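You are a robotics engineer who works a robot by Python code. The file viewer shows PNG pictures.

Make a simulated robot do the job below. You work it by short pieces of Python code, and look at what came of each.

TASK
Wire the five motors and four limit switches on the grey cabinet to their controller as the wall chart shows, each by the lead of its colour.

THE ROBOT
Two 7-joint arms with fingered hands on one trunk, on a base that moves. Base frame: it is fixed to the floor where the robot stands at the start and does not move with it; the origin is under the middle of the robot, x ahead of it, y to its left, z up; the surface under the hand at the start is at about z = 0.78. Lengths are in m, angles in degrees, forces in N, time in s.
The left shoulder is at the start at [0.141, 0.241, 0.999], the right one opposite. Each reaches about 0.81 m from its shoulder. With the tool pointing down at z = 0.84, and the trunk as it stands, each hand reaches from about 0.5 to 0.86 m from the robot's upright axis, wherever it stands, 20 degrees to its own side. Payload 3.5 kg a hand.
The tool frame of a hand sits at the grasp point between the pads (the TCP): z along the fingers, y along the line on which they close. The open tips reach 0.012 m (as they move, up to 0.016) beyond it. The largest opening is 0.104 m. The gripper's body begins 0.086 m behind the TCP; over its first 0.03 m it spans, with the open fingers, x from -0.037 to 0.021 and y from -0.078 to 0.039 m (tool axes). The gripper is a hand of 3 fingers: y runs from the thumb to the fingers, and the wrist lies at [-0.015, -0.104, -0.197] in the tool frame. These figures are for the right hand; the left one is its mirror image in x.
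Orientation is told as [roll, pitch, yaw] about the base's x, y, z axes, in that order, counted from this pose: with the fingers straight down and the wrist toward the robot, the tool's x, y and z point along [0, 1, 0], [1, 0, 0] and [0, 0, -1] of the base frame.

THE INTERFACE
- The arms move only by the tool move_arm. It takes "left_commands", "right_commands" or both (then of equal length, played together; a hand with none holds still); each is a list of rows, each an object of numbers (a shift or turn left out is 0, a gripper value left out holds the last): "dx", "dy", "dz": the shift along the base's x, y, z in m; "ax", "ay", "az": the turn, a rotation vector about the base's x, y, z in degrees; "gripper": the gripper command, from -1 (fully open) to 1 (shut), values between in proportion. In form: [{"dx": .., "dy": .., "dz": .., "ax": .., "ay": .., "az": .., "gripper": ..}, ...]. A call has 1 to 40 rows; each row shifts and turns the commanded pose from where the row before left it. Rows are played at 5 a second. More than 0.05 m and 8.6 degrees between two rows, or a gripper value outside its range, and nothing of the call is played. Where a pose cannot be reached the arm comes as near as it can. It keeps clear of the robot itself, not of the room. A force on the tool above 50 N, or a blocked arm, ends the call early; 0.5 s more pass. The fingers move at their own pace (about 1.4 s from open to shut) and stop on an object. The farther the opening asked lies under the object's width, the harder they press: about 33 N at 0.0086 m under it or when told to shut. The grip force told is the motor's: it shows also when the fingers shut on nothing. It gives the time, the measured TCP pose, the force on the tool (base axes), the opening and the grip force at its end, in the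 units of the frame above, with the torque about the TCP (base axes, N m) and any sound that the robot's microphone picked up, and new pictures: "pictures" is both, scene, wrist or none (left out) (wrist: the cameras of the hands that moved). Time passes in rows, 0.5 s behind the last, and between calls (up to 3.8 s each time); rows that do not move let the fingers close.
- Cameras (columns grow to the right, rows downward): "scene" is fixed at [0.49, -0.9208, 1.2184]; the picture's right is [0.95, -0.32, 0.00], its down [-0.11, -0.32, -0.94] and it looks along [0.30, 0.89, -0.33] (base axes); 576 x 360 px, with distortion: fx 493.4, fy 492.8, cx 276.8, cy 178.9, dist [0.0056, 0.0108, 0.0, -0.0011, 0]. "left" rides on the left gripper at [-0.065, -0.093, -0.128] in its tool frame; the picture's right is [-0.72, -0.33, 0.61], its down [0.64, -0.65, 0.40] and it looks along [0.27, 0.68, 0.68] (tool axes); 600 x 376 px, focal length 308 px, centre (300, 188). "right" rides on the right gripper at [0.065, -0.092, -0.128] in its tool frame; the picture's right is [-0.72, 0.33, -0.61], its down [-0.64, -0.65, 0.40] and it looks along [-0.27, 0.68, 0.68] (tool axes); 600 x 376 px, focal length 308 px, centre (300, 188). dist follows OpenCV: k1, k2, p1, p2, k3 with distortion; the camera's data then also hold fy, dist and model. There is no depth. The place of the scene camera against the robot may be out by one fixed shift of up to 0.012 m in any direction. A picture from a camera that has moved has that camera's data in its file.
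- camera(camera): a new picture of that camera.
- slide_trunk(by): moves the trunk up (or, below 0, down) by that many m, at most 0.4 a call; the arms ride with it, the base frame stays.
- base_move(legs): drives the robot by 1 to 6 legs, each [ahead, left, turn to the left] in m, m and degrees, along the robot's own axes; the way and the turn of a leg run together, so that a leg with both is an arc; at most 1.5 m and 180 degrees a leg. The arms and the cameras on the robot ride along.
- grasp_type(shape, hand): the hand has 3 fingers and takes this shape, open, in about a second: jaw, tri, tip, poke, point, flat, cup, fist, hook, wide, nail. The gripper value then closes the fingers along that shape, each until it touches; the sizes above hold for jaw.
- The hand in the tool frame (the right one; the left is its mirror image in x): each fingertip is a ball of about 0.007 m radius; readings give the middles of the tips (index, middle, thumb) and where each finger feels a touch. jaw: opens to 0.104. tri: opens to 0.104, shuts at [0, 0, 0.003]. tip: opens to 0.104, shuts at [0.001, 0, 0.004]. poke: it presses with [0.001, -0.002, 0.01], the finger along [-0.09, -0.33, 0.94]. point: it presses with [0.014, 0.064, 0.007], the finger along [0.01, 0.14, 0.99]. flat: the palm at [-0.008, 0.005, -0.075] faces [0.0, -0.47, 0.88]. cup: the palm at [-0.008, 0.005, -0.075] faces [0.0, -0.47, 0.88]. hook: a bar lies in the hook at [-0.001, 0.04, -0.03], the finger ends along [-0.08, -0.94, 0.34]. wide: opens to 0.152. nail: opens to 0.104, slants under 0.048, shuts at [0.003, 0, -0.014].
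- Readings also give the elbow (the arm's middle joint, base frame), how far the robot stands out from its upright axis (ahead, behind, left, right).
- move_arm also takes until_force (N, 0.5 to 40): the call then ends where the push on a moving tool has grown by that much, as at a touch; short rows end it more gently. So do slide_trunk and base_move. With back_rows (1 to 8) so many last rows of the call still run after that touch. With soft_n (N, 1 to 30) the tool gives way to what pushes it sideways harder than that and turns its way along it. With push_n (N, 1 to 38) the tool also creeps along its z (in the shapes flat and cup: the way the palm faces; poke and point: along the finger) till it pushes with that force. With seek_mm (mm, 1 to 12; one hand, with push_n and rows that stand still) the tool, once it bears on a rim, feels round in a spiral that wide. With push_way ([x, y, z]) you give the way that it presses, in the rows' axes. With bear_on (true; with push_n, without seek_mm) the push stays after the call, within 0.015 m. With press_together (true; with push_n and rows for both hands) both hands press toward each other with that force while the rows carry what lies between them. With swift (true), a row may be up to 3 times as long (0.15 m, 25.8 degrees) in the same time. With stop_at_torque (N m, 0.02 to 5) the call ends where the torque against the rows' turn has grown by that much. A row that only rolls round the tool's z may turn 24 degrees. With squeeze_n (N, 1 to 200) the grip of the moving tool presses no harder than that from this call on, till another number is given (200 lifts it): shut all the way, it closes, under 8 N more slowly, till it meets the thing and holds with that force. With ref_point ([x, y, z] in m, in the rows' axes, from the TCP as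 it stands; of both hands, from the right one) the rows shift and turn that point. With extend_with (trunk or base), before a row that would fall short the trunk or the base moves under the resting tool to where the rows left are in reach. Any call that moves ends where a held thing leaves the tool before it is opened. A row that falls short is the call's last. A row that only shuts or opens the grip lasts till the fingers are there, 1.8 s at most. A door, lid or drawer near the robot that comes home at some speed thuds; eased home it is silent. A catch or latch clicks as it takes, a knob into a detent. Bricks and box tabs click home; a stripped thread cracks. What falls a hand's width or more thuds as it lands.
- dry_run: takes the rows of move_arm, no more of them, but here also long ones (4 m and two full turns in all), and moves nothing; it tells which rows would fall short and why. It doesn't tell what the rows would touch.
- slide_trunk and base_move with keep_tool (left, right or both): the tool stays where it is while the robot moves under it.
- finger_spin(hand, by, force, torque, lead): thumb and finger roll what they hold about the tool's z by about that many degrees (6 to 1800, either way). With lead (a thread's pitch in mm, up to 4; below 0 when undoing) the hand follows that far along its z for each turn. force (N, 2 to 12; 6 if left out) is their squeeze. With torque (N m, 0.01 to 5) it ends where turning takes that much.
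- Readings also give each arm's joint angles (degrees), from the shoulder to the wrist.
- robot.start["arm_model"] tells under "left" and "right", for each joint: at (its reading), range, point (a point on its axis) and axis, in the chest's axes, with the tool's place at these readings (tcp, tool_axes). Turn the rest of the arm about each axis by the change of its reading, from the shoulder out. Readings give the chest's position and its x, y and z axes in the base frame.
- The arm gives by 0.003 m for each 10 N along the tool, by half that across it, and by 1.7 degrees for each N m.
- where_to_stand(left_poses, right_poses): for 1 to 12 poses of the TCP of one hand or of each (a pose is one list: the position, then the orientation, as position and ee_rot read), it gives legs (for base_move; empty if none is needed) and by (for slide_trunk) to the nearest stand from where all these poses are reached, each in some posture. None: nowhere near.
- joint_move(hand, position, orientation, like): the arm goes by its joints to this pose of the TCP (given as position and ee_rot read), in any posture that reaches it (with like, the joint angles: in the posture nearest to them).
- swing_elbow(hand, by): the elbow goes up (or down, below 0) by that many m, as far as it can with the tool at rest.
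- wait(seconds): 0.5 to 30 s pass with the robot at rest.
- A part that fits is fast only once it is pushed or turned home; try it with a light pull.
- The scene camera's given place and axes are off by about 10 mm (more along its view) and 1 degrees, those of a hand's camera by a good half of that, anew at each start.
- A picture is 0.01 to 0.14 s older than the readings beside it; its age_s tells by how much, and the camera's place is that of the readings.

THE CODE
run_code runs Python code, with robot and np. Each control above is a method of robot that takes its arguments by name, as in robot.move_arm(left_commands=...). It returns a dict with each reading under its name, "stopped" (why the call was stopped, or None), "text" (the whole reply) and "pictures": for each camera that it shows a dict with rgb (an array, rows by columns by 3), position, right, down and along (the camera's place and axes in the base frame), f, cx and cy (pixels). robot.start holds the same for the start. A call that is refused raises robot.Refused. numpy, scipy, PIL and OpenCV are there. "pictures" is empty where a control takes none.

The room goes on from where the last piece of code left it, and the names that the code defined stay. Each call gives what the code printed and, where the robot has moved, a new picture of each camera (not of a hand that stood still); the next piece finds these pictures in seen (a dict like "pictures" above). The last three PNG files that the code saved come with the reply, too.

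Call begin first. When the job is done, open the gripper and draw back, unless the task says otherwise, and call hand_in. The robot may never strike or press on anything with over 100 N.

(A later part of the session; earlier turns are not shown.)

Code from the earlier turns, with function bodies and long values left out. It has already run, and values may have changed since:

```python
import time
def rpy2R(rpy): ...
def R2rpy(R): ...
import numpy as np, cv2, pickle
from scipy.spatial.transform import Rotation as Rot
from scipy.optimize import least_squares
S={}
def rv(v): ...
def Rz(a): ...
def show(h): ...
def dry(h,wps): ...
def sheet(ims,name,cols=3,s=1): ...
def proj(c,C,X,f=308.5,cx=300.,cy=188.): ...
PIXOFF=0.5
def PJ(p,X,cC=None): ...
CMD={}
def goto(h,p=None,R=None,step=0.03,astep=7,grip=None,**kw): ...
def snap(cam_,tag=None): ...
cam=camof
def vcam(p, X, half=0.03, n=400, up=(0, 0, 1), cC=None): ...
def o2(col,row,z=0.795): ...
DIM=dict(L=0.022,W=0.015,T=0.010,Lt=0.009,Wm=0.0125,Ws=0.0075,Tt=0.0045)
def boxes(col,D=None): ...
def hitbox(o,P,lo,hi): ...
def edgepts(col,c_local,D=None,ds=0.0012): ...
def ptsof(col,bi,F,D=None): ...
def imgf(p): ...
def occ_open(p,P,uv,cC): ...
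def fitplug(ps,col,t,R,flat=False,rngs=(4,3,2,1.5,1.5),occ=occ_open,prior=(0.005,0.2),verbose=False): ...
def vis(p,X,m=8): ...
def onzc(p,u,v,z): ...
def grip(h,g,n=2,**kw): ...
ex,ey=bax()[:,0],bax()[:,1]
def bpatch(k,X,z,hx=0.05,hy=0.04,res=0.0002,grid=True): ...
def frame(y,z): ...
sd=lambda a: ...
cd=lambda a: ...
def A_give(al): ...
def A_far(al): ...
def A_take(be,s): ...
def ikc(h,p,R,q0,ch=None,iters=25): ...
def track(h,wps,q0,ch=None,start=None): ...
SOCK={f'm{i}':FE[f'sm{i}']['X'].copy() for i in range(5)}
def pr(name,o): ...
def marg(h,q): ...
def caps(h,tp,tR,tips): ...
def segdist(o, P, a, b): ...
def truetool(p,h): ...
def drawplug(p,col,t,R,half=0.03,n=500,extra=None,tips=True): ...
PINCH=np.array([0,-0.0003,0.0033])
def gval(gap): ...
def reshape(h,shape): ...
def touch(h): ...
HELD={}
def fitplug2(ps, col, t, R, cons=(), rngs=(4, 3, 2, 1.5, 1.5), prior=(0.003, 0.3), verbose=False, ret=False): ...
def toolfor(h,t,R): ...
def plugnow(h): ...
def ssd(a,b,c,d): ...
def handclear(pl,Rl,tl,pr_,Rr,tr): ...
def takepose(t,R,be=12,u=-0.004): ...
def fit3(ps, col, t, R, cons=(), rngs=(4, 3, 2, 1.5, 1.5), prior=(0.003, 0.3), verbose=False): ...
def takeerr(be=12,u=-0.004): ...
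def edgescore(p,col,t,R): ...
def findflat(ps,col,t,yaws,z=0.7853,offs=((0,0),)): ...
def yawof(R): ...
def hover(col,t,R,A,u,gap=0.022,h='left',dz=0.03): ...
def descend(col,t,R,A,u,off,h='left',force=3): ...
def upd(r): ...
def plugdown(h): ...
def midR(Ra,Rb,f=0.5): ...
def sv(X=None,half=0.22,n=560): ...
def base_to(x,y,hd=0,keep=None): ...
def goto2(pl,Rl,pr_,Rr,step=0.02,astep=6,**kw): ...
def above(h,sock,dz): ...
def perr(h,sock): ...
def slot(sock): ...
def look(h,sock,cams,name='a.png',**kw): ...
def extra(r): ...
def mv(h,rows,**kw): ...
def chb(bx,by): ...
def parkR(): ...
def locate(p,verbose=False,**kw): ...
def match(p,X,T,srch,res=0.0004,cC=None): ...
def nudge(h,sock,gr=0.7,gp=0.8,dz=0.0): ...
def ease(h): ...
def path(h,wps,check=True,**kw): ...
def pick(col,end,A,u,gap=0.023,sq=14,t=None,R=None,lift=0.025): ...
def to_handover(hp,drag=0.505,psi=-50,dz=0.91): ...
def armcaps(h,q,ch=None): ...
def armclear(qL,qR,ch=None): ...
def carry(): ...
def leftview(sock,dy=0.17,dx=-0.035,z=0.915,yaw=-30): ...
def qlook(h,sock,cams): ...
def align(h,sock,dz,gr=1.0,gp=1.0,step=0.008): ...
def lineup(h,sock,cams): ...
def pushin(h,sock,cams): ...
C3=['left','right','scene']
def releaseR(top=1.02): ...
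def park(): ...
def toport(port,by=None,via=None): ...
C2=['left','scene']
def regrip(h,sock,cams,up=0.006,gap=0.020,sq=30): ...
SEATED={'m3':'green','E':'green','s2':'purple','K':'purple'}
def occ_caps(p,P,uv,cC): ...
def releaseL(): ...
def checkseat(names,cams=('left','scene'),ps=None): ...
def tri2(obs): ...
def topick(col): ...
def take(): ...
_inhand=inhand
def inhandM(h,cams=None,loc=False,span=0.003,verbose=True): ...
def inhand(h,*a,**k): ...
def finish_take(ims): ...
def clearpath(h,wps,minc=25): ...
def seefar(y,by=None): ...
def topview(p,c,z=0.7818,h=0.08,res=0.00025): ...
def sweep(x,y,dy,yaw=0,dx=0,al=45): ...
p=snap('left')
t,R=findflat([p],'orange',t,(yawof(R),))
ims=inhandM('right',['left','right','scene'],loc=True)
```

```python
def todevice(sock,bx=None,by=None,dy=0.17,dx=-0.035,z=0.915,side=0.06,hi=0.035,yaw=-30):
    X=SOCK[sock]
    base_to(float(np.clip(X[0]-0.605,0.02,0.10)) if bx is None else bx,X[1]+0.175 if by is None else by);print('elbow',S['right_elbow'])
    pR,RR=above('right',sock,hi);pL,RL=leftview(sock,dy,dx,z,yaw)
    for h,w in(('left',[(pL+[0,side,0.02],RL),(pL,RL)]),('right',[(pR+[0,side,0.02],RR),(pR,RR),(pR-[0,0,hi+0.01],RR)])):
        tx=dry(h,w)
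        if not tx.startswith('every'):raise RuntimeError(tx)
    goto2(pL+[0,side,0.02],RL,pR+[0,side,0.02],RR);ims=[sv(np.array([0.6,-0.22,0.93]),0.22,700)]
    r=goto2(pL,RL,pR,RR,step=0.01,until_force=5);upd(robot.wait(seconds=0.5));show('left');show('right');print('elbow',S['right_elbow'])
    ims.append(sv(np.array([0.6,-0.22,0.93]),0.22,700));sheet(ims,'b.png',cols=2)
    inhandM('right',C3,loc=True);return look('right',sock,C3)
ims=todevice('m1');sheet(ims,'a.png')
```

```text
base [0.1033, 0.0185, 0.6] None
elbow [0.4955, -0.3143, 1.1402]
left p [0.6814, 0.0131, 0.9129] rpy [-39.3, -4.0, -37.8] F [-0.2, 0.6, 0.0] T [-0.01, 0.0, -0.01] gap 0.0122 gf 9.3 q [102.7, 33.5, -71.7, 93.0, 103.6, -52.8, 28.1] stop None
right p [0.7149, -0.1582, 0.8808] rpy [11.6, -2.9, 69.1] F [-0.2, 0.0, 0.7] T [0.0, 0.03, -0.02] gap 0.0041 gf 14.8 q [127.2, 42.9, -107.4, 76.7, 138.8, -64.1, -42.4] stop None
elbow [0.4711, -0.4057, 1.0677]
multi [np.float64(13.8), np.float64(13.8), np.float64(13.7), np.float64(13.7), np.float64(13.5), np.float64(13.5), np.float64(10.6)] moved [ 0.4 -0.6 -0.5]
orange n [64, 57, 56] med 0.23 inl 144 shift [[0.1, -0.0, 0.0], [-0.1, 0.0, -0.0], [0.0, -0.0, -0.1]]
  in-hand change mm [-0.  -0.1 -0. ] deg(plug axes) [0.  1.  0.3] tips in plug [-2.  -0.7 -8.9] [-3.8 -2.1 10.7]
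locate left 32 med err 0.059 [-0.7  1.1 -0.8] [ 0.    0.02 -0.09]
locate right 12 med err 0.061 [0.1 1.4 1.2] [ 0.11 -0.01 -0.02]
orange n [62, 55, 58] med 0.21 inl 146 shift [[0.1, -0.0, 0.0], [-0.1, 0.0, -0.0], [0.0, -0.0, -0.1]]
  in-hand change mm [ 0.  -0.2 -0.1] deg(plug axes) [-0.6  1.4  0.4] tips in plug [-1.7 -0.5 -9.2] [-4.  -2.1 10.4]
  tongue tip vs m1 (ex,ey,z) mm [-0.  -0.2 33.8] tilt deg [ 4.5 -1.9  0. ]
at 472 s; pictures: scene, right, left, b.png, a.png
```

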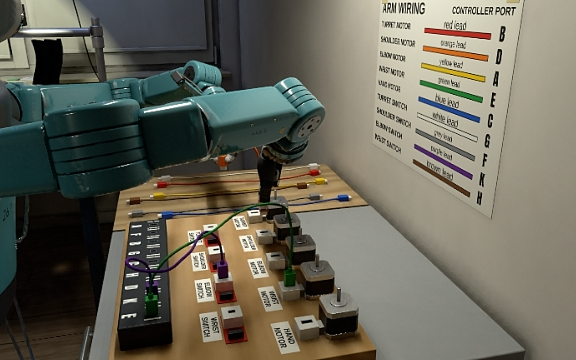

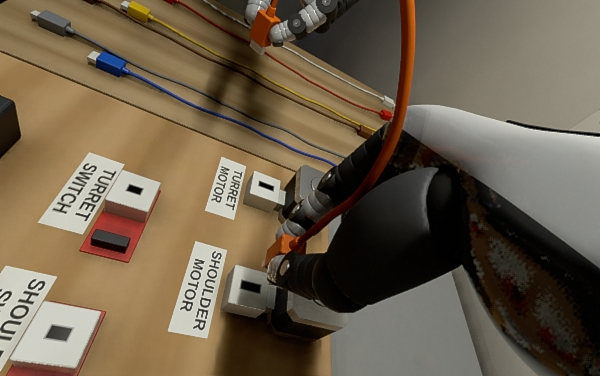

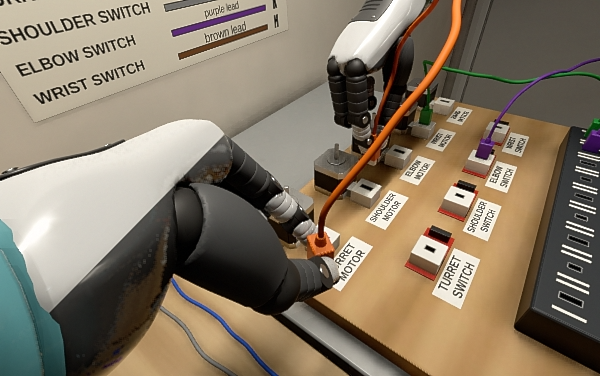

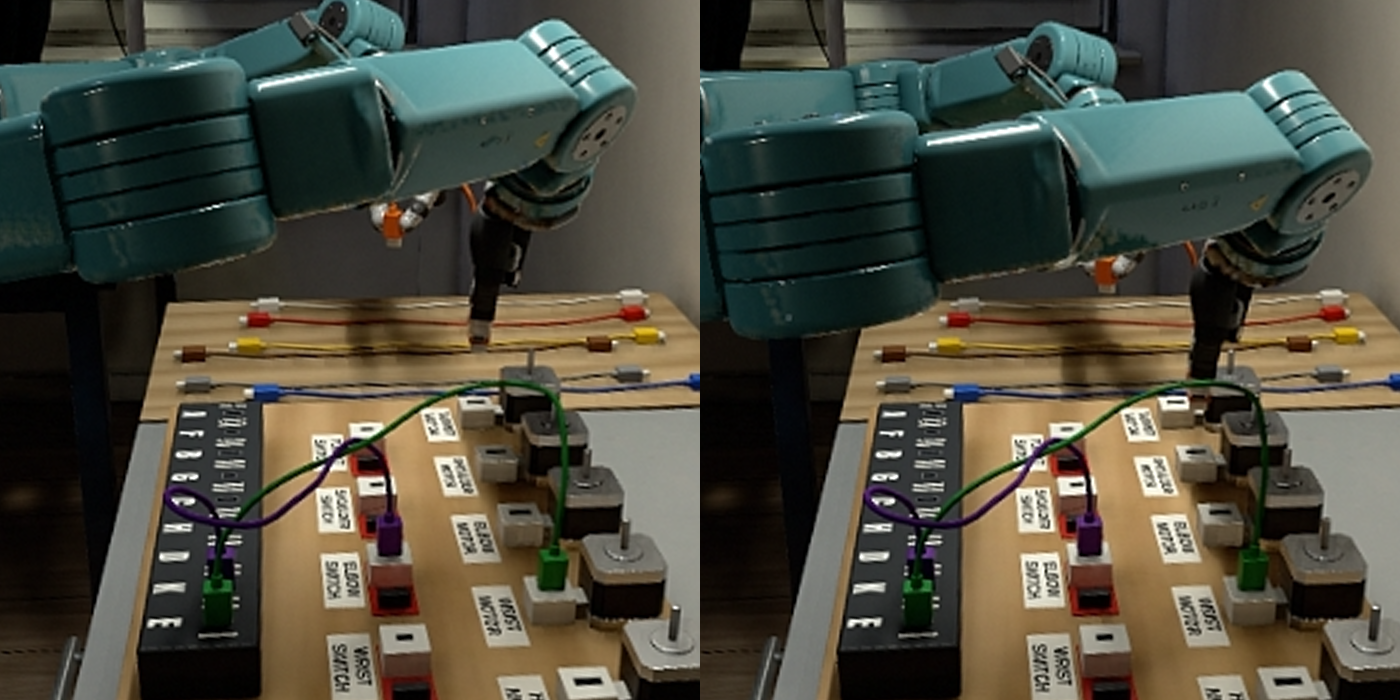

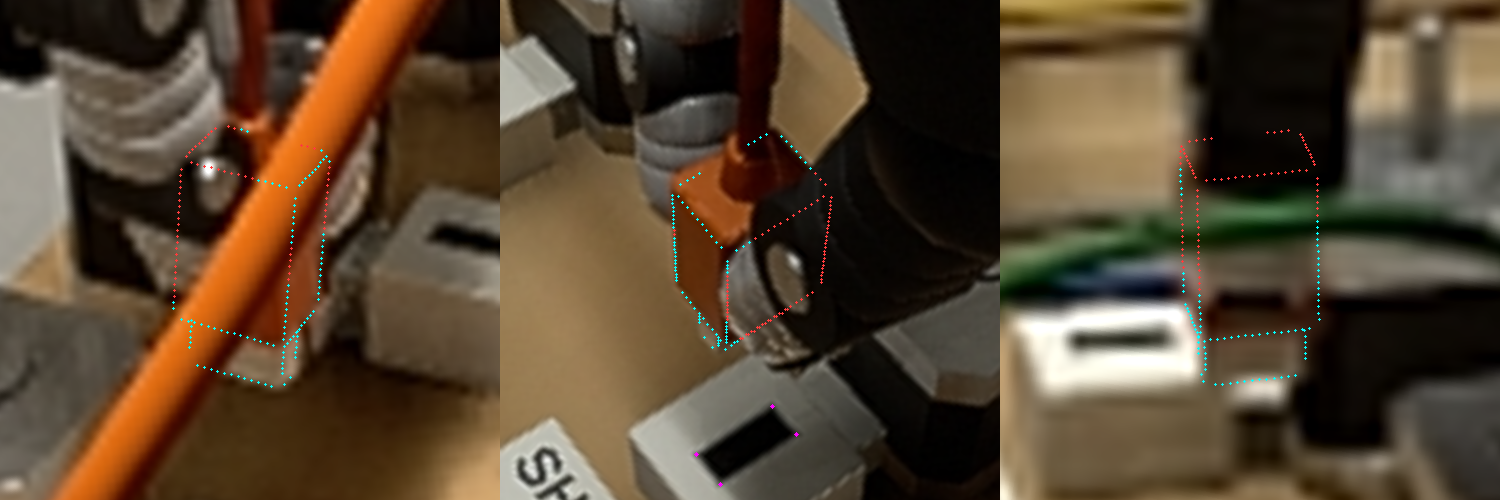

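```python
pL,RL=leftview('m1',0.16,-0.05,0.905,-14);path('left',[(pL,RL)],step=0.015)
ims=lineup('right','m1',C3);sheet(ims,'a.png')
```

```text
loc ['left', 'right'] shift 0.0001  tongue tip vs m1 (ex,ey,z) mm [-0.5 -0.7  8.9] tilt deg [-3.7  1.   3. ]
   loc ['left', 'right'] shift 0.0001  tongue tip vs m1 (ex,ey,z) mm [-0.  -0.   2.9] tilt deg [-1.2  0.7 -0. ]
at 476 s; pictures: scene, right, left, a.png
```

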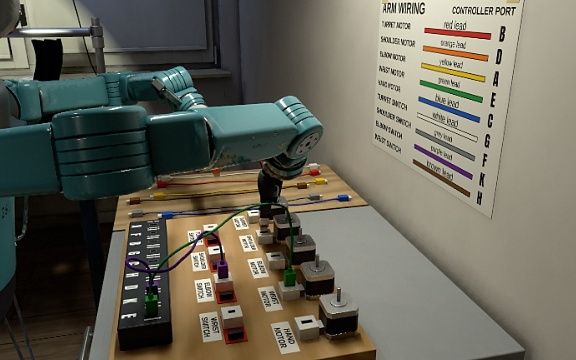

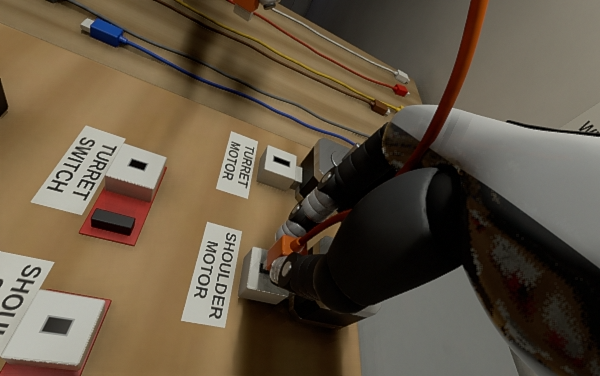

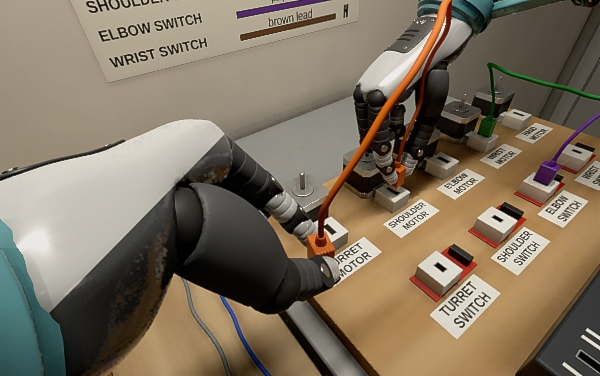

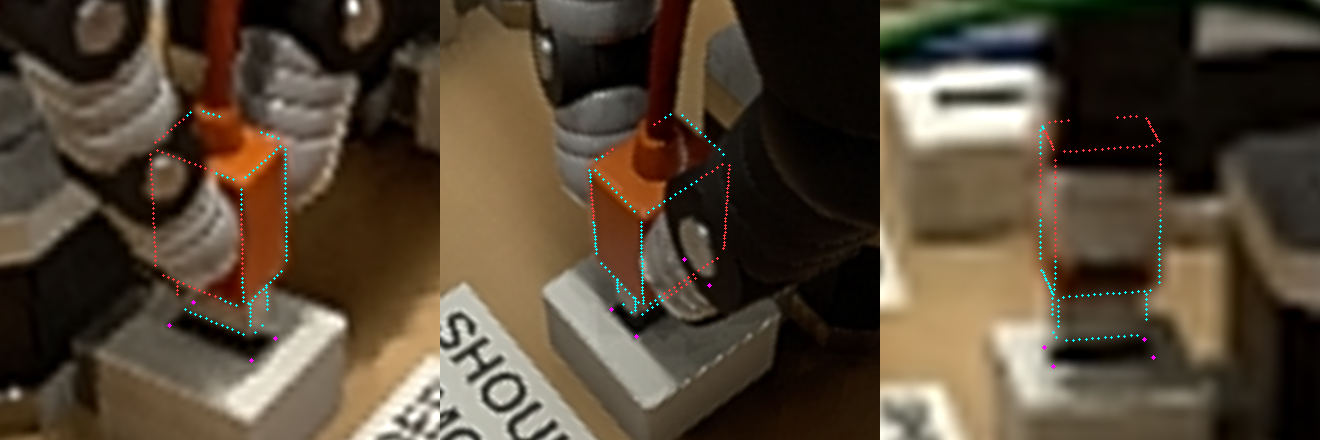

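```python
i2,ok=pushin('right','m1',C3);sheet(i2,'c.png')
if ok:
    SEATED['m1']='orange';ims=releaseR(1.0);sheet(ims,'a.png',cols=2)
```

```text
right p [0.7158, -0.1555, 0.8446] rpy [12.2, -0.6, 67.5] F [-0.5, -0.5, 0.8] T [-0.01, -0.02, 0.01] gap 0.0042 gf 14.6 q [123.5, 41.8, -108.9, 76.7, 136.5, -60.8, -41.6] stop stopped in row 9 (right hand): the force on the tool changed by as much as was asked; the commanded pose now lies on the row's line, as far along as the tool got
   loc ['left', 'right'] shift 0.0001  tongue tip vs m1 (ex,ey,z) mm [ 0.5  0.  -1.5] tilt deg [-0.1  1.6  0.2]
  extra {'heard': 'snap'}
right p [0.7161, -0.1552, 0.8382] rpy [12.3, -0.8, 67.5] F [-2.1, -1.0, 10.3] T [-0.04, 0.04, -0.02] gap 0.0042 gf 14.9 q [122.3, 41.9, -108.5, 76.7, 136.0, -60.1, -42.0] stop None
   loc ['left', 'right'] shift 0.0001  tongue tip vs m1 (ex,ey,z) mm [ 0.2 -0.1 -8. ] tilt deg [-1.   2.   1.2]
SNAP
right p [0.7162, -0.154, 0.8372] rpy [12.4, -0.6, 67.5] F [-0.6, -0.8, 2.3] T [-0.01, 0.03, 0.01] gap 0.0042 gf 15.2 q [122.4, 41.9, -108.4, 76.9, 135.7, -60.3, -41.6] stop None
right p [0.7408, -0.158, 0.8962] rpy [12.5, -0.6, 67.6] F [1.1, -0.1, 0.6] T [-0.01, -0.01, 0.01] gap 0.0235 gf 0.0 q [125.3, 36.3, -105.4, 64.1, 138.4, -70.2, -42.9] stop None
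locate left 26 med err 0.046 [-1.2  0.3 -0.5] [0.02 0.08 0.09]
locate right 11 med err 0.035 [ 0.2 -0.2 -0.6] [ 0.01  0.04 -0.  ]
orange n [38, 84] med 0.28 inl 92 shift [[0.0, 0.0, 0.0], [-0.0, -0.0, -0.0]]
  in-hand change mm [1.9 1.  1.4] deg(plug axes) [ 5.  -2.1 -3.2] tips in plug [ -3.6 -11.2   0.3] [-3.9 13.5  2.2]
right p [0.7422, -0.1564, 1.0005] rpy [12.4, -0.6, 67.6] F [-0.8, 0.0, 0.3] T [-0.01, 0.01, -0.01] gap 0.0235 gf 0.1 q [135.0, 30.2, -103.7, 51.8, 141.8, -83.4, -40.0] stop None
at 493 s; pictures: scene, right, c.png, b.png, a.png
```

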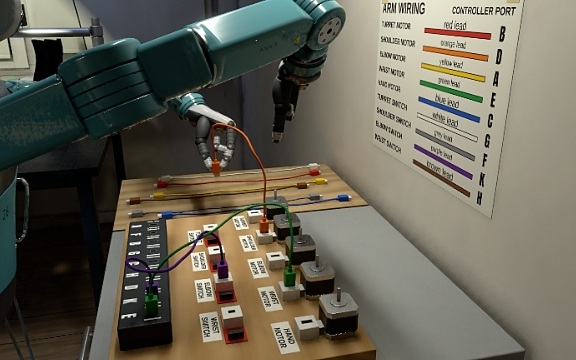

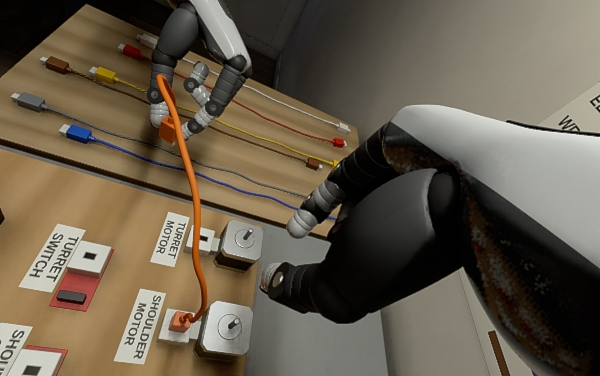

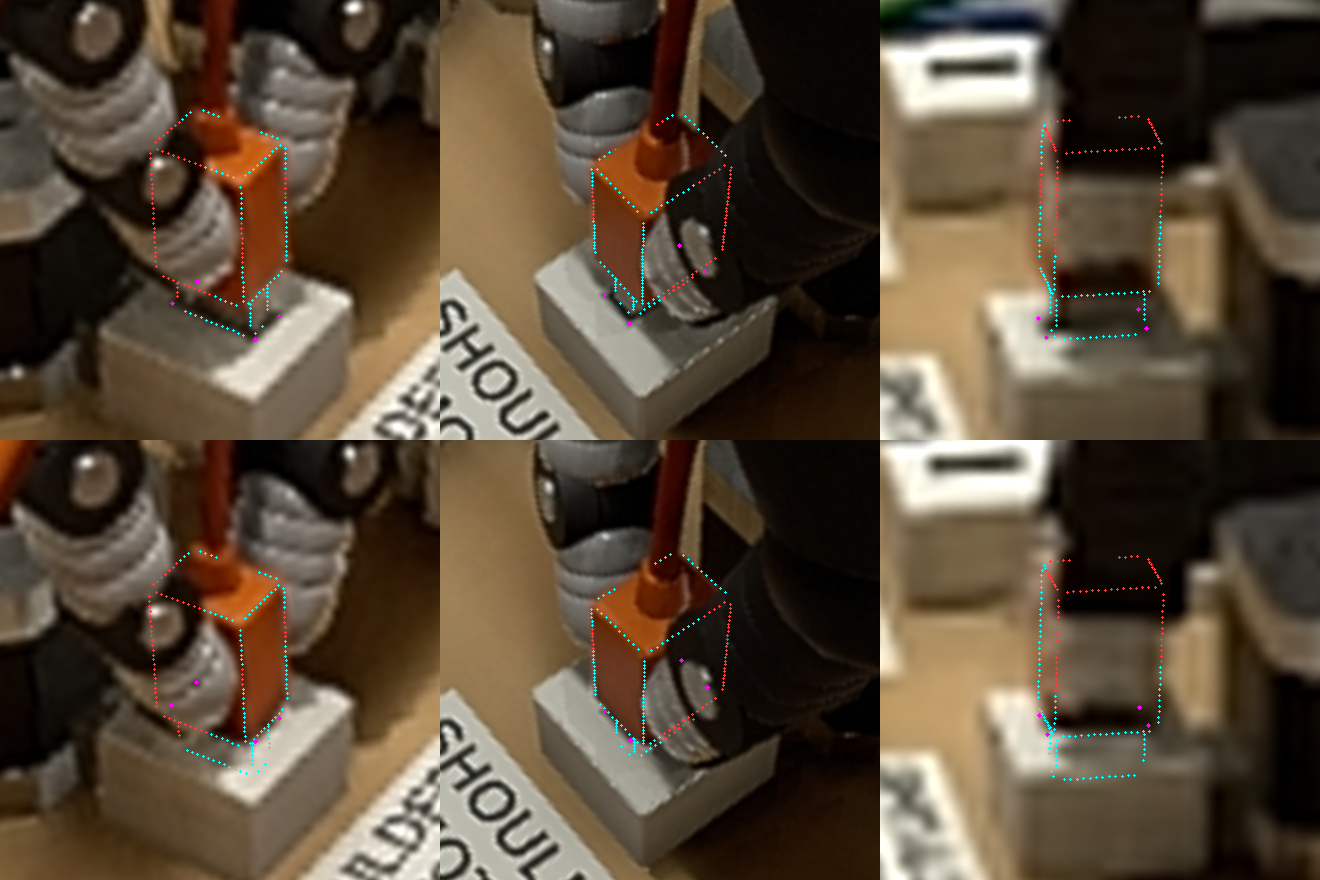

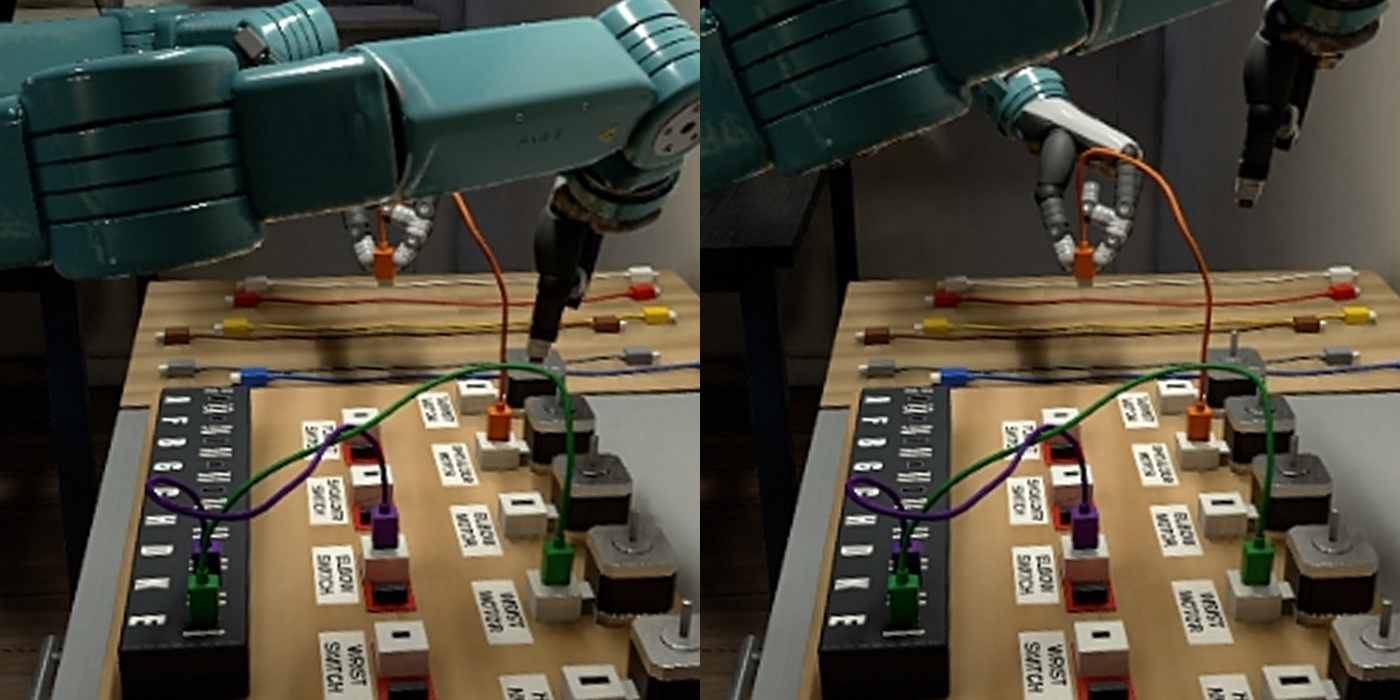

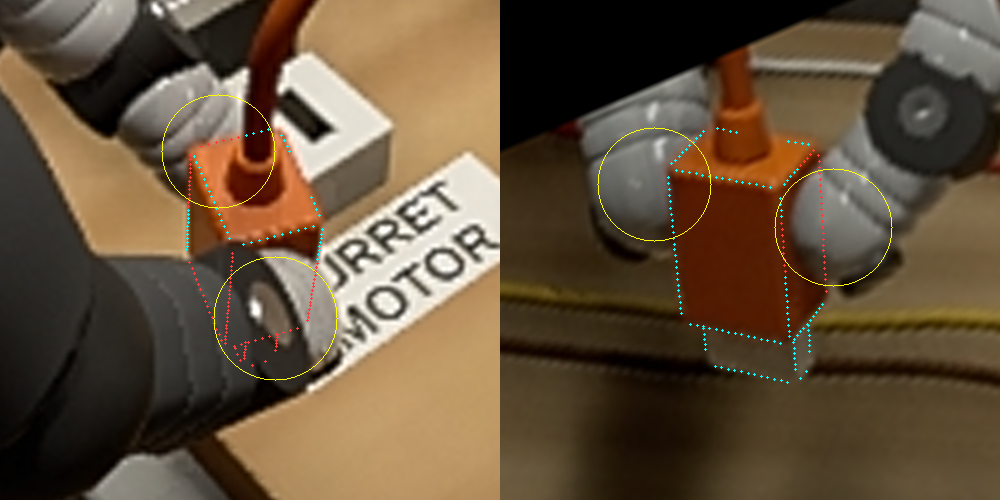

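```python
def parkR():
    b=S['robot x, y, heading'];return np.array([b[0]+0.40,b[1]-0.48,1.05]),rpy2R([0,-20,0])
def park():
    p_,R_=CMD['right'];pp,Rp_=parkR()
    w=[(np.r_[p_[:2],max(p_[2],1.04)],R_),((p_+pp)/2*[1,1,0]+[0.02,-0.02,1.06],midR(R_,Rp_)),(pp,Rp_)]
    path('right',w);show('right')
def toport(port,by=None,via=None):
    pE,RE=above('left',port,0.025);b=S['robot x, y, heading']
    p0=CMD['left'][0];first=np.array([max(0.58,b[0]+0.50),p0[1]-0.01,0.92])
    path('left',[(first,midR(CMD['left'][1],RE))],step=0.015)
    base_to(0.0,SOCK[port][1]+0.11 if by is None else by,keep='left')
    mv('left',[dict(gripper=1.0),dict(),dict()],squeeze_n=30);show('left');inhand('left',draw=False)
    pE,RE=above('left',port,0.025)
    w=(via or [])+[(pE+ey*0.07+[0,0,0.025],RE),(pE,RE)]
    path('left',w,step=0.015);upd(robot.wait(seconds=0.5));show('left')
    sheet([sv(np.array([0.6,-0.22,0.93]),0.22,700)],'b.png',cols=1)
    inhandM('left',C2,loc=True);return look('left',port,C2)
park();ims=toport('D');sheet(ims,'a.png',cols=2)
```

```text
right p [0.501, -0.4615, 1.0497] rpy [0.3, -19.8, -0.1] F [-0.2, 0.0, -0.4] T [-0.01, -0.05, 0.01] gap 0.0235 gf 0.1 q [150.5, 108.1, -71.9, 121.4, 95.6, -90.1, 14.5] stop None
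base [0.0027, -0.1858, 0.0] None
left p [0.5997, -0.0044, 0.9183] rpy [-40.2, -2.7, -12.2] F [-0.7, 0.7, -0.4] T [0.01, 0.03, -0.02] gap 0.0103 gf 13.7 q [102.9, 63.7, -72.8, 104.8, 102.2, -48.5, 38.1] stop None
orange n [39] med 0.26 inl 29 shift [[0.0, -0.0, -0.0]]
  in-hand change mm [-1.3 -0.8 -1.5] deg(plug axes) [ 0.7  2.7 -2. ] tips in plug [ -0.8 -11.7   1.3] [-2.8 11.8  1.9]
left p [0.5136, -0.2964, 0.8846] rpy [-39.0, 0.9, -1.9] F [-0.2, -0.2, 0.5] T [-0.01, -0.02, 0.03] gap 0.0104 gf 13.8 q [108.2, 18.4, -82.5, 118.4, 47.8, -70.5, 117.2] stop None
multi [np.float64(14.0), np.float64(14.0), np.float64(13.8), np.float64(13.8), np.float64(13.6), np.float64(13.1), np.float64(10.0)] moved [0.3 1.3 1.6]
orange n [38, 95] med 0.36 inl 101 shift [[-0.0, -0.0, -0.0], [0.0, 0.0, 0.0]]
  in-hand change mm [0. 0. 0.] deg(plug axes) [-0.2 -0.   0.2] tips in plug [ -2.3 -10.6   0.8] [-4.7 12.9  3.6]
locate left 11 med err 0.07 [ 1.1 -0.5 -0.3] [-0.1  -0.   -0.07]
orange n [40, 96] med 0.45 inl 87 shift [[-0.0, -0.0, -0.0], [0.0, 0.0, 0.0]]
  in-hand change mm [-0.1  0.2 -0. ] deg(plug axes) [ 0.5  0.2 -1.4] tips in plug [ -2.  -10.4   0.9] [-4.9 13.   3.6]
  tongue tip vs D (ex,ey,z) mm [ 1.5 -1.4 23.9] tilt deg [-3.  -1.5  6. ]
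at 512 s; pictures: scene, right, left, b.png, a.png
```

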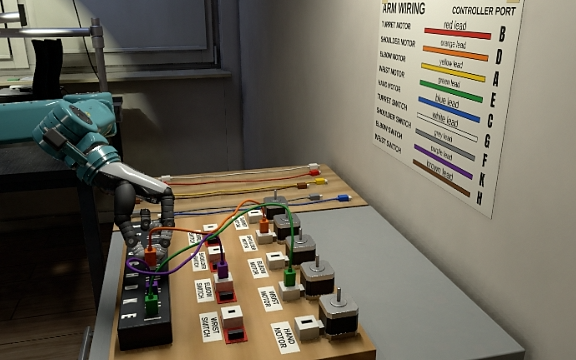

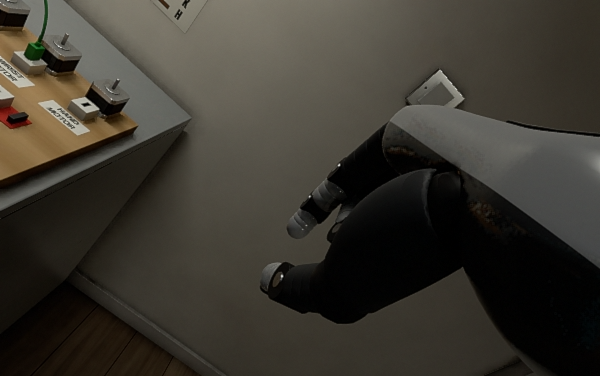

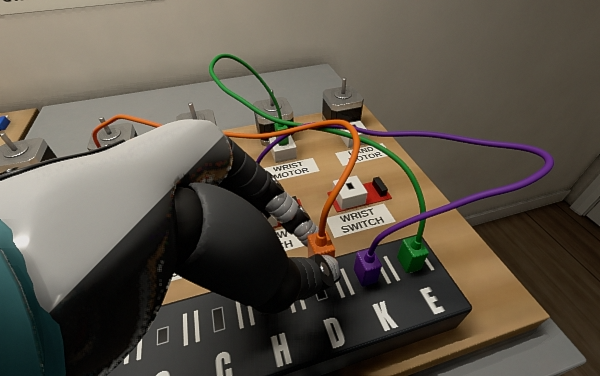

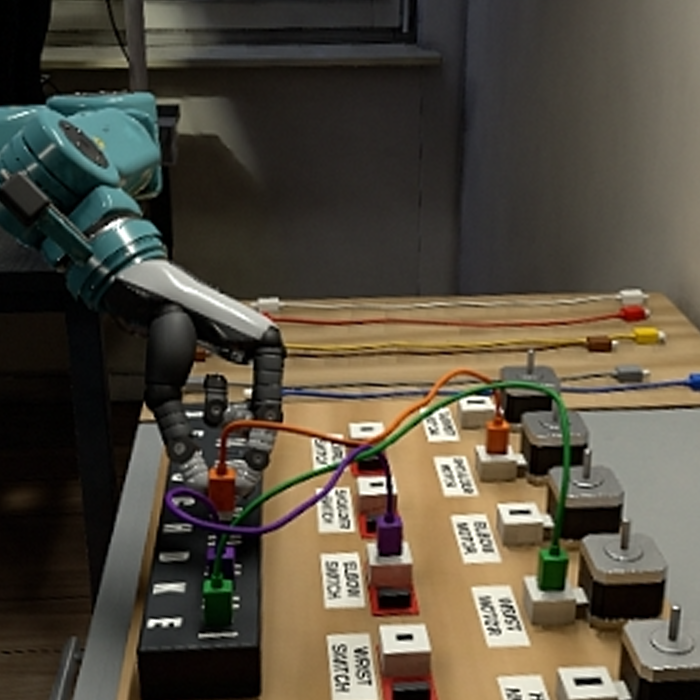

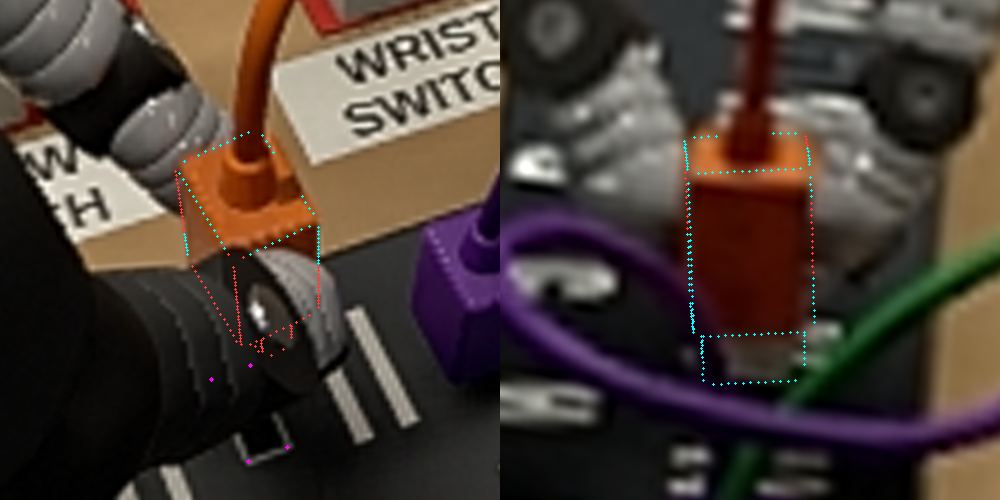

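```python
def inhandM(h,cams=None,loc=False,span=0.003,verbose=True,ps=None,rot=9):
    H=HELD[h]
    if ps is None:
        ps=[snap(c) for c in (cams or [h])]
        if loc:
            for p in ps:
                if p['cam']!='scene':locate(p)
    m=(np.array(S[h+'_fingertips'][0])+np.array(S[h+'_fingertips'][2]))/2;H['mid']=m
    t0,R0_=H['t'].copy(),H['R'].copy();res=[];I=np.eye(3)
    st_=[(np.zeros(3),np.zeros(3))]+[(s*span*I[k],np.zeros(3)) for k in range(3) for s in(1,-1) if span]+[(np.zeros(3),s*rot*I[k]) for k in range(3) for s in(1,-1)]
    for d,w in st_:
        Rw=R0_@rv(w);H['R']=Rw;H['t']=m+Rw@R0_.T@(t0-m)+d
        _inhand(h,ps=ps,draw=False,verbose=False,prior=(0.003,0.25),rngs=(3,2,1.5,1.5))
        t,R=H['last'][:2];sc=[edgescore(p,H['col'],t-dd,R) for p,dd in zip(ps,H['D'])]
        res.append((np.mean(sc)-300*np.abs(H['D']).max(),H['t'].copy(),H['R'].copy()))
    res.sort(key=lambda r:-r[0]);H['t'],H['R']=res[0][1:]
    if verbose:print('multi',[round(float(r[0]),1) for r in res],'moved',((H['t']-t0)*1000).round(1),Rot.from_matrix(R0_.T@H['R']).as_rotvec(degrees=True).round(1))
    return _inhand(h,ps=ps,rngs=(1.5,1.2),verbose=verbose)
ims=inhandM('left',C2,loc=True);perr('left','D');H=HELD['left']
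sheet(ims+[vcam(p,H['last'][0]+H['last'][1][:,0]*0.002,0.03,500)[0] for p in H['ps']],'a.png',cols=2,s=1.4)
```

```text
multi [14.4, 14.3, 14.2, 14.0, 14.0, 14.0, 13.9, 13.8, 13.8, 13.3, 11.9, 10.8, 10.1] moved [-0.1  0.2 -0.1] [-0.4  0.6 -1. ]
orange n [41, 92] med 0.31 inl 105 shift [[-0.0, -0.0, -0.0], [0.0, 0.0, 0.0]]
  in-hand change mm [ 0.2 -0.4  0. ] deg(plug axes) [ 0.3 -1.   2.2] tips in plug [ -2.2 -10.5   0.9] [-4.6 13.   3.5]
  tongue tip vs D (ex,ey,z) mm [ 0.9 -1.2 23.9] tilt deg [-2.7 -0.3  6. ]
at 512 s; pictures: a.png
```

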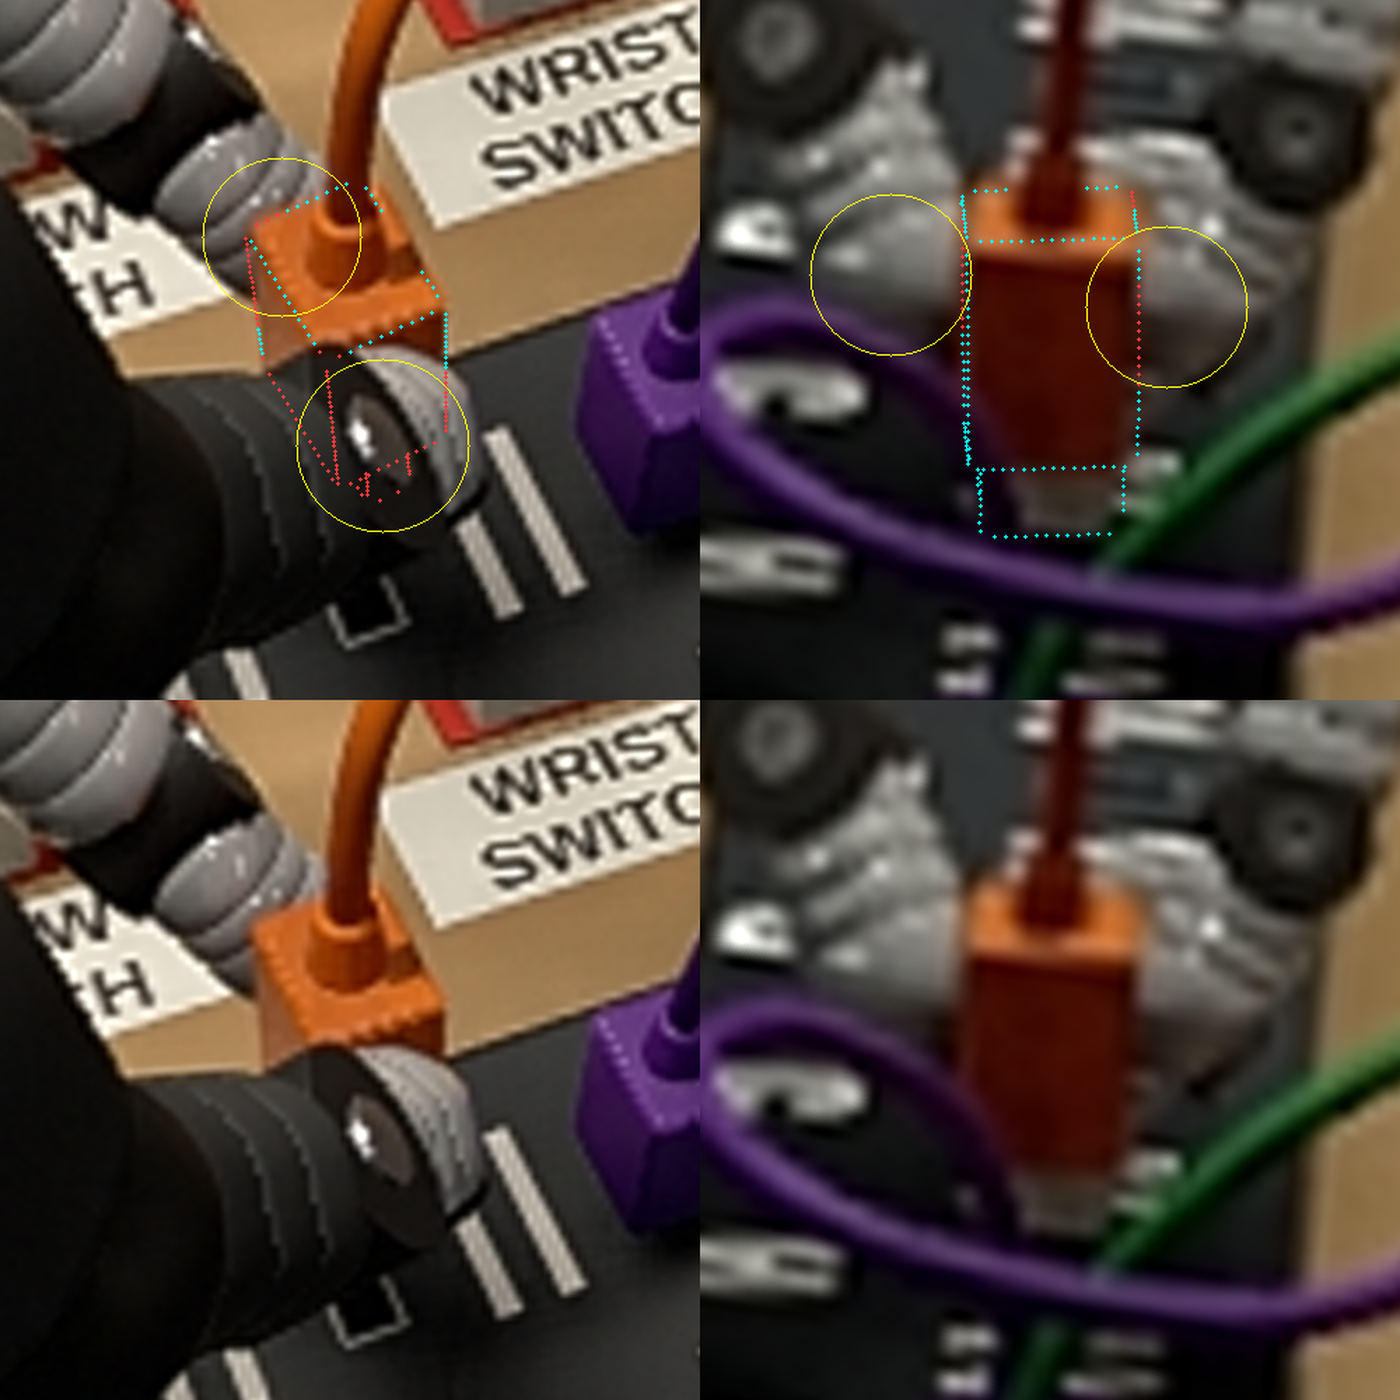

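```python
H=HELD['left'];t,R=H['last'][:2];ps=H['ps']
VC=[vcam(p,t+R[:,0]*0.002,0.03,700)[2] for p in ps]
def corner(sx,sy,top=True): # board-aligned signs
    sw=np.sign(R[:,1]@ex);st_=np.sign(R[:,2]@ey);return np.array([-DIM['L']/2 if top else DIM['L']/2,sx*sw*DIM['W']/2,sy*st_*DIM['T']/2])
man=[(0,corner(1,1),(250,235)),(0,corner(1,-1),(370,185)),(0,corner(-1,-1),(445,295)),(0,corner(-1,1),(320,343)),
 (1,corner(-1,-1),(265,253)),(1,corner(1,-1),(440,262)),(1,corner(1,1),(448,195)),(1,corner(-1,1),(275,185)),(1,corner(1,-1,False),(428,480))]
def rs(x):
    tt=t+x[:3];RR=Rot.from_rotvec(x[3:]).as_matrix()@R
    return np.concatenate([proj(VC[i][0],VC[i][1],tt+RR@P,VC[i][2],350,350)[0]-np.array(u) for i,P,u in man])
s=least_squares(rs,np.zeros(6),x_scale=[.001]*3+[.05]*3);print(s.x[:3]*1000,np.degrees(s.x[3:]),s.fun.round(0))
tm,Rm=t+s.x[:3],Rot.from_rotvec(s.x[3:]).as_matrix()@R
lib9='''
def facecols(p,col,t,R,cC,occ):
    out={};cl=R.T@(cC[0]-t);lab=imgf(p);B=boxes(col);g=np.array([0.22,0.36,0.5,0.64,0.78]);keys=[];PP_=[]
    for b,(lo,hi) in enumerate(B):
        for k in range(3):
            for s in(0,1):
                if not((cl[k]>hi[k]) if s else (cl[k]<lo[k])):continue
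                o=[a for a in range(3) if a!=k];F=np.zeros((25,3));F[:,k]=s;F[:,o[0]]=np.repeat(g,5);F[:,o[1]]=np.tile(g,5)
                keys.append((b,k,s));PP_.append(lo+F*(hi-lo))
    PL_=np.concatenate(PP_);ok=np.ones(len(PL_),bool)
    for lo,hi in B:ok&=~hitbox(cl,PL_,lo,hi)
    ok&=~((PL_[:,0]<-DIM['L']/2+1e-5)&(np.hypot(PL_[:,1],PL_[:,2])<0.0034))
    P=PL_@R.T+t;uv=PJ(p,P,cC)
    if occ is not None:ok&=~occ(p,P,uv,cC)
    v=cv2.remap(lab,(uv[:,:1]-PIXOFF).astype(np.float32),(uv[:,1:]-PIXOFF).astype(np.float32),cv2.INTER_LINEAR)[:,0]
    for i,k in enumerate(keys):
        m=ok[25*i:25*i+25]
        if m.sum()>=3:out[k]=np.median(v[25*i:25*i+25][m],0)
    return out
def edgeinfo(p,col,t,R,cC,occ,D=None):
    cl=R.T@(cC[0]-t);bi,ax,F,sil=edgepts(col,cl,D);P=ptsof(col,bi,F,D)@R.T+t;B=boxes(col)
    uv=PJ(p,P,cC);tg=PJ(p,P+1e-4*R.T[ax],cC)-uv;ln=np.linalg.norm(tg,axis=1);tg/=ln[:,None];nr=np.stack([-tg[:,1],tg[:,0]],1)
    FC=facecols(p,col,t,R,cC,occ);n=len(bi);CS=np.full((n,2,3),np.nan);cache={}
    for i in range(n):
        key=(bi[i],ax[i])+tuple(int(F[i,a]) for a in range(3) if a!=ax[i])
        if key not in cache:
            c=np.full((2,3),np.nan);o=[a for a in range(3) if a!=ax[i]]
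            for k,other in((o[0],o[1]),(o[1],o[0])):
                fk_=(bi[i],k,int(F[i,k]))
                if fk_ in FC:
                    dirn=R[:,other]*(-1 if F[i,other] else 1);side=(PJ(p,P[i]+1e-3*dirn,cC)-uv[i])@nr[i]
                    lo,hi=B[bi[i]]
                    if abs(side)*(hi-lo)[other]*1000>2.2:c[int(side>0)]=FC[fk_]
            cache[key]=c
        CS[i]=cache[key]
    return bi,ax,F,sil,P,uv,tg,ln,nr,CS
def profile(p,uv,tg,nr,s):
    lab=imgf(p);prof=0
    for a in(-0.8,0,0.8):
        Q=uv[:,None]+s[None,:,None]*nr[:,None]+a*tg[:,None]-PIXOFF
        prof=prof+cv2.remap(lab,Q[...,0].astype(np.float32),Q[...,1].astype(np.float32),cv2.INTER_CUBIC)/3
    return prof
def colw(prof,CS,m):
    # weight of an edge at each place: colours 1.5 px to either side match the faces
    w=1
    for j,v in((0,prof[:,:-2*m]),(1,prof[:,2*m:])):
        d=np.linalg.norm(v-CS[:,j][:,None],axis=2);w=w*np.where(np.isnan(d),0.8,0.15+0.85*np.exp(-0.5*(np.nan_to_num(d)/10)**2))
    return w
def findedges(p,col,t,R,rng,D=None,cC=None,occ=None):
    cC=cC if cC is not None else cam(p)
    bi,ax,F,sil,P,uv,tg,ln,nr,CS=edgeinfo(p,col,t,R,cC,occ,D);m=6
    s=np.arange(-rng-1.5,rng+1.51,0.25);prof=profile(p,uv,tg,nr,s)
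    g=np.linalg.norm(prof[:,4:]-prof[:,:-4],axis=2)[:,m-2:-(m-2)];cw=colw(prof,CS,m);s=s[m:-m]
    sc=np.sqrt(g)*cw*np.exp(-0.5*(s/rng/1.3)**2)
    pk=np.zeros_like(g,bool);pk[:,1:-1]=(g[:,1:-1]>=g[:,:-2])&(g[:,1:-1]>=g[:,2:])
    k=(sc*pk).argmax(1);ok=(k>0)&(k<len(s)-1);k=np.clip(k,1,len(s)-2);i=np.arange(len(k))
    den=g[i,k-1]-2*g[i,k]+g[i,k+1];off=s[k]+0.25*np.clip(0.5*(g[i,k-1]-g[i,k+1])/np.where(abs(den)<1e-6,-1,den),-1,1)
    H,W=p['rgb'].shape[:2];ok&=(g[i,k]>2)&(uv[:,0]>3)&(uv[:,0]<W-3)&(uv[:,1]>3)&(uv[:,1]<H-3)&(ln>0.25*ln.max())
    if occ is not None: ok&=~occ(p,P,uv,cC)
    w=np.clip(g[i,k]/10,0.3,1)*np.where(sil,1,0.8)*np.where(bi==1,0.7,1)*np.sqrt(np.clip(cw[i,k]/0.6,0,1))
    return bi[ok],F[ok],(uv+off[:,None]*nr)[ok],nr[ok],w[ok]
def edgescore(p,col,t,R):
    cC=cam(p);bi,ax,F,sil,P,uv,tg,ln,nr,CS=edgeinfo(p,col,t,R,cC,occ_caps)
    ok=~occ_caps(p,P,None,cC);prof=profile(p,uv,tg,nr,np.array([-1.5,-0.5,0,0.5,1.5]))
    g=np.sqrt(np.minimum(np.linalg.norm(prof[:,1]-prof[:,3],axis=1),20))*colw(prof,CS,2)[:,0]*5
    return float((g*ok).sum()/max(ok.sum(),20))
'''
open('lib9.py','w').write(lib9);exec(lib9)
print('scores old/manual',[round(edgescore(p,'orange',t,R),1) for p in ps],[round(edgescore(p,'orange',tm,Rm),1) for p in ps])
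t0=time.time();ims=inhandM('left',ps=ps);perr('left','D');print(time.time()-t0)
t2,R2=H['last'][:2];print('vs manual',(t2-tm)*1000,Rot.from_matrix(R2@Rm.T).as_rotvec(degrees=True))
sheet(ims+[drawplug(p,'orange',tm,Rm) for p in ps],'a.png',cols=2,s=1.4)
```

```text
[-0.1251  0.3762 -0.5884] [ 5.1165  4.8295 -2.7661] [ -0. -12.  -3.  -3.  -0.   9.   3.   6.   8.  -4.   4.  -1.  -5.   5.  -1.   3.  -5.  -2.]
scores old/manual [11.3, 9.1] [9.1, 10.4]
multi [10.4, 10.4, 10.4, 10.3, 10.3, 10.3, 10.2, 10.2, 10.2, 10.1, 9.2, 8.7, 6.6] moved [ 0.3 -0.3  0.2] [ 1.3 -1.9  2.3]
orange n [33, 89] med 0.3 inl 90 shift [[-0.0, -0.0, -0.0], [0.0, 0.0, 0.0]]
  in-hand change mm [-0.  -0.1 -0. ] deg(plug axes) [-0.  -0.   0.1] tips in plug [ -3.  -10.8   1. ] [-4.3 12.9  3.2]
  tongue tip vs D (ex,ey,z) mm [-0.4 -0.6 23.6] tilt deg [-0.9  2.2  4.7]
4.504127740859985
vs manual [-0.2618 -0.2321  0.249 ] [-3.2373 -2.3961  1.3928]
at 512 s; pictures: a.png
```

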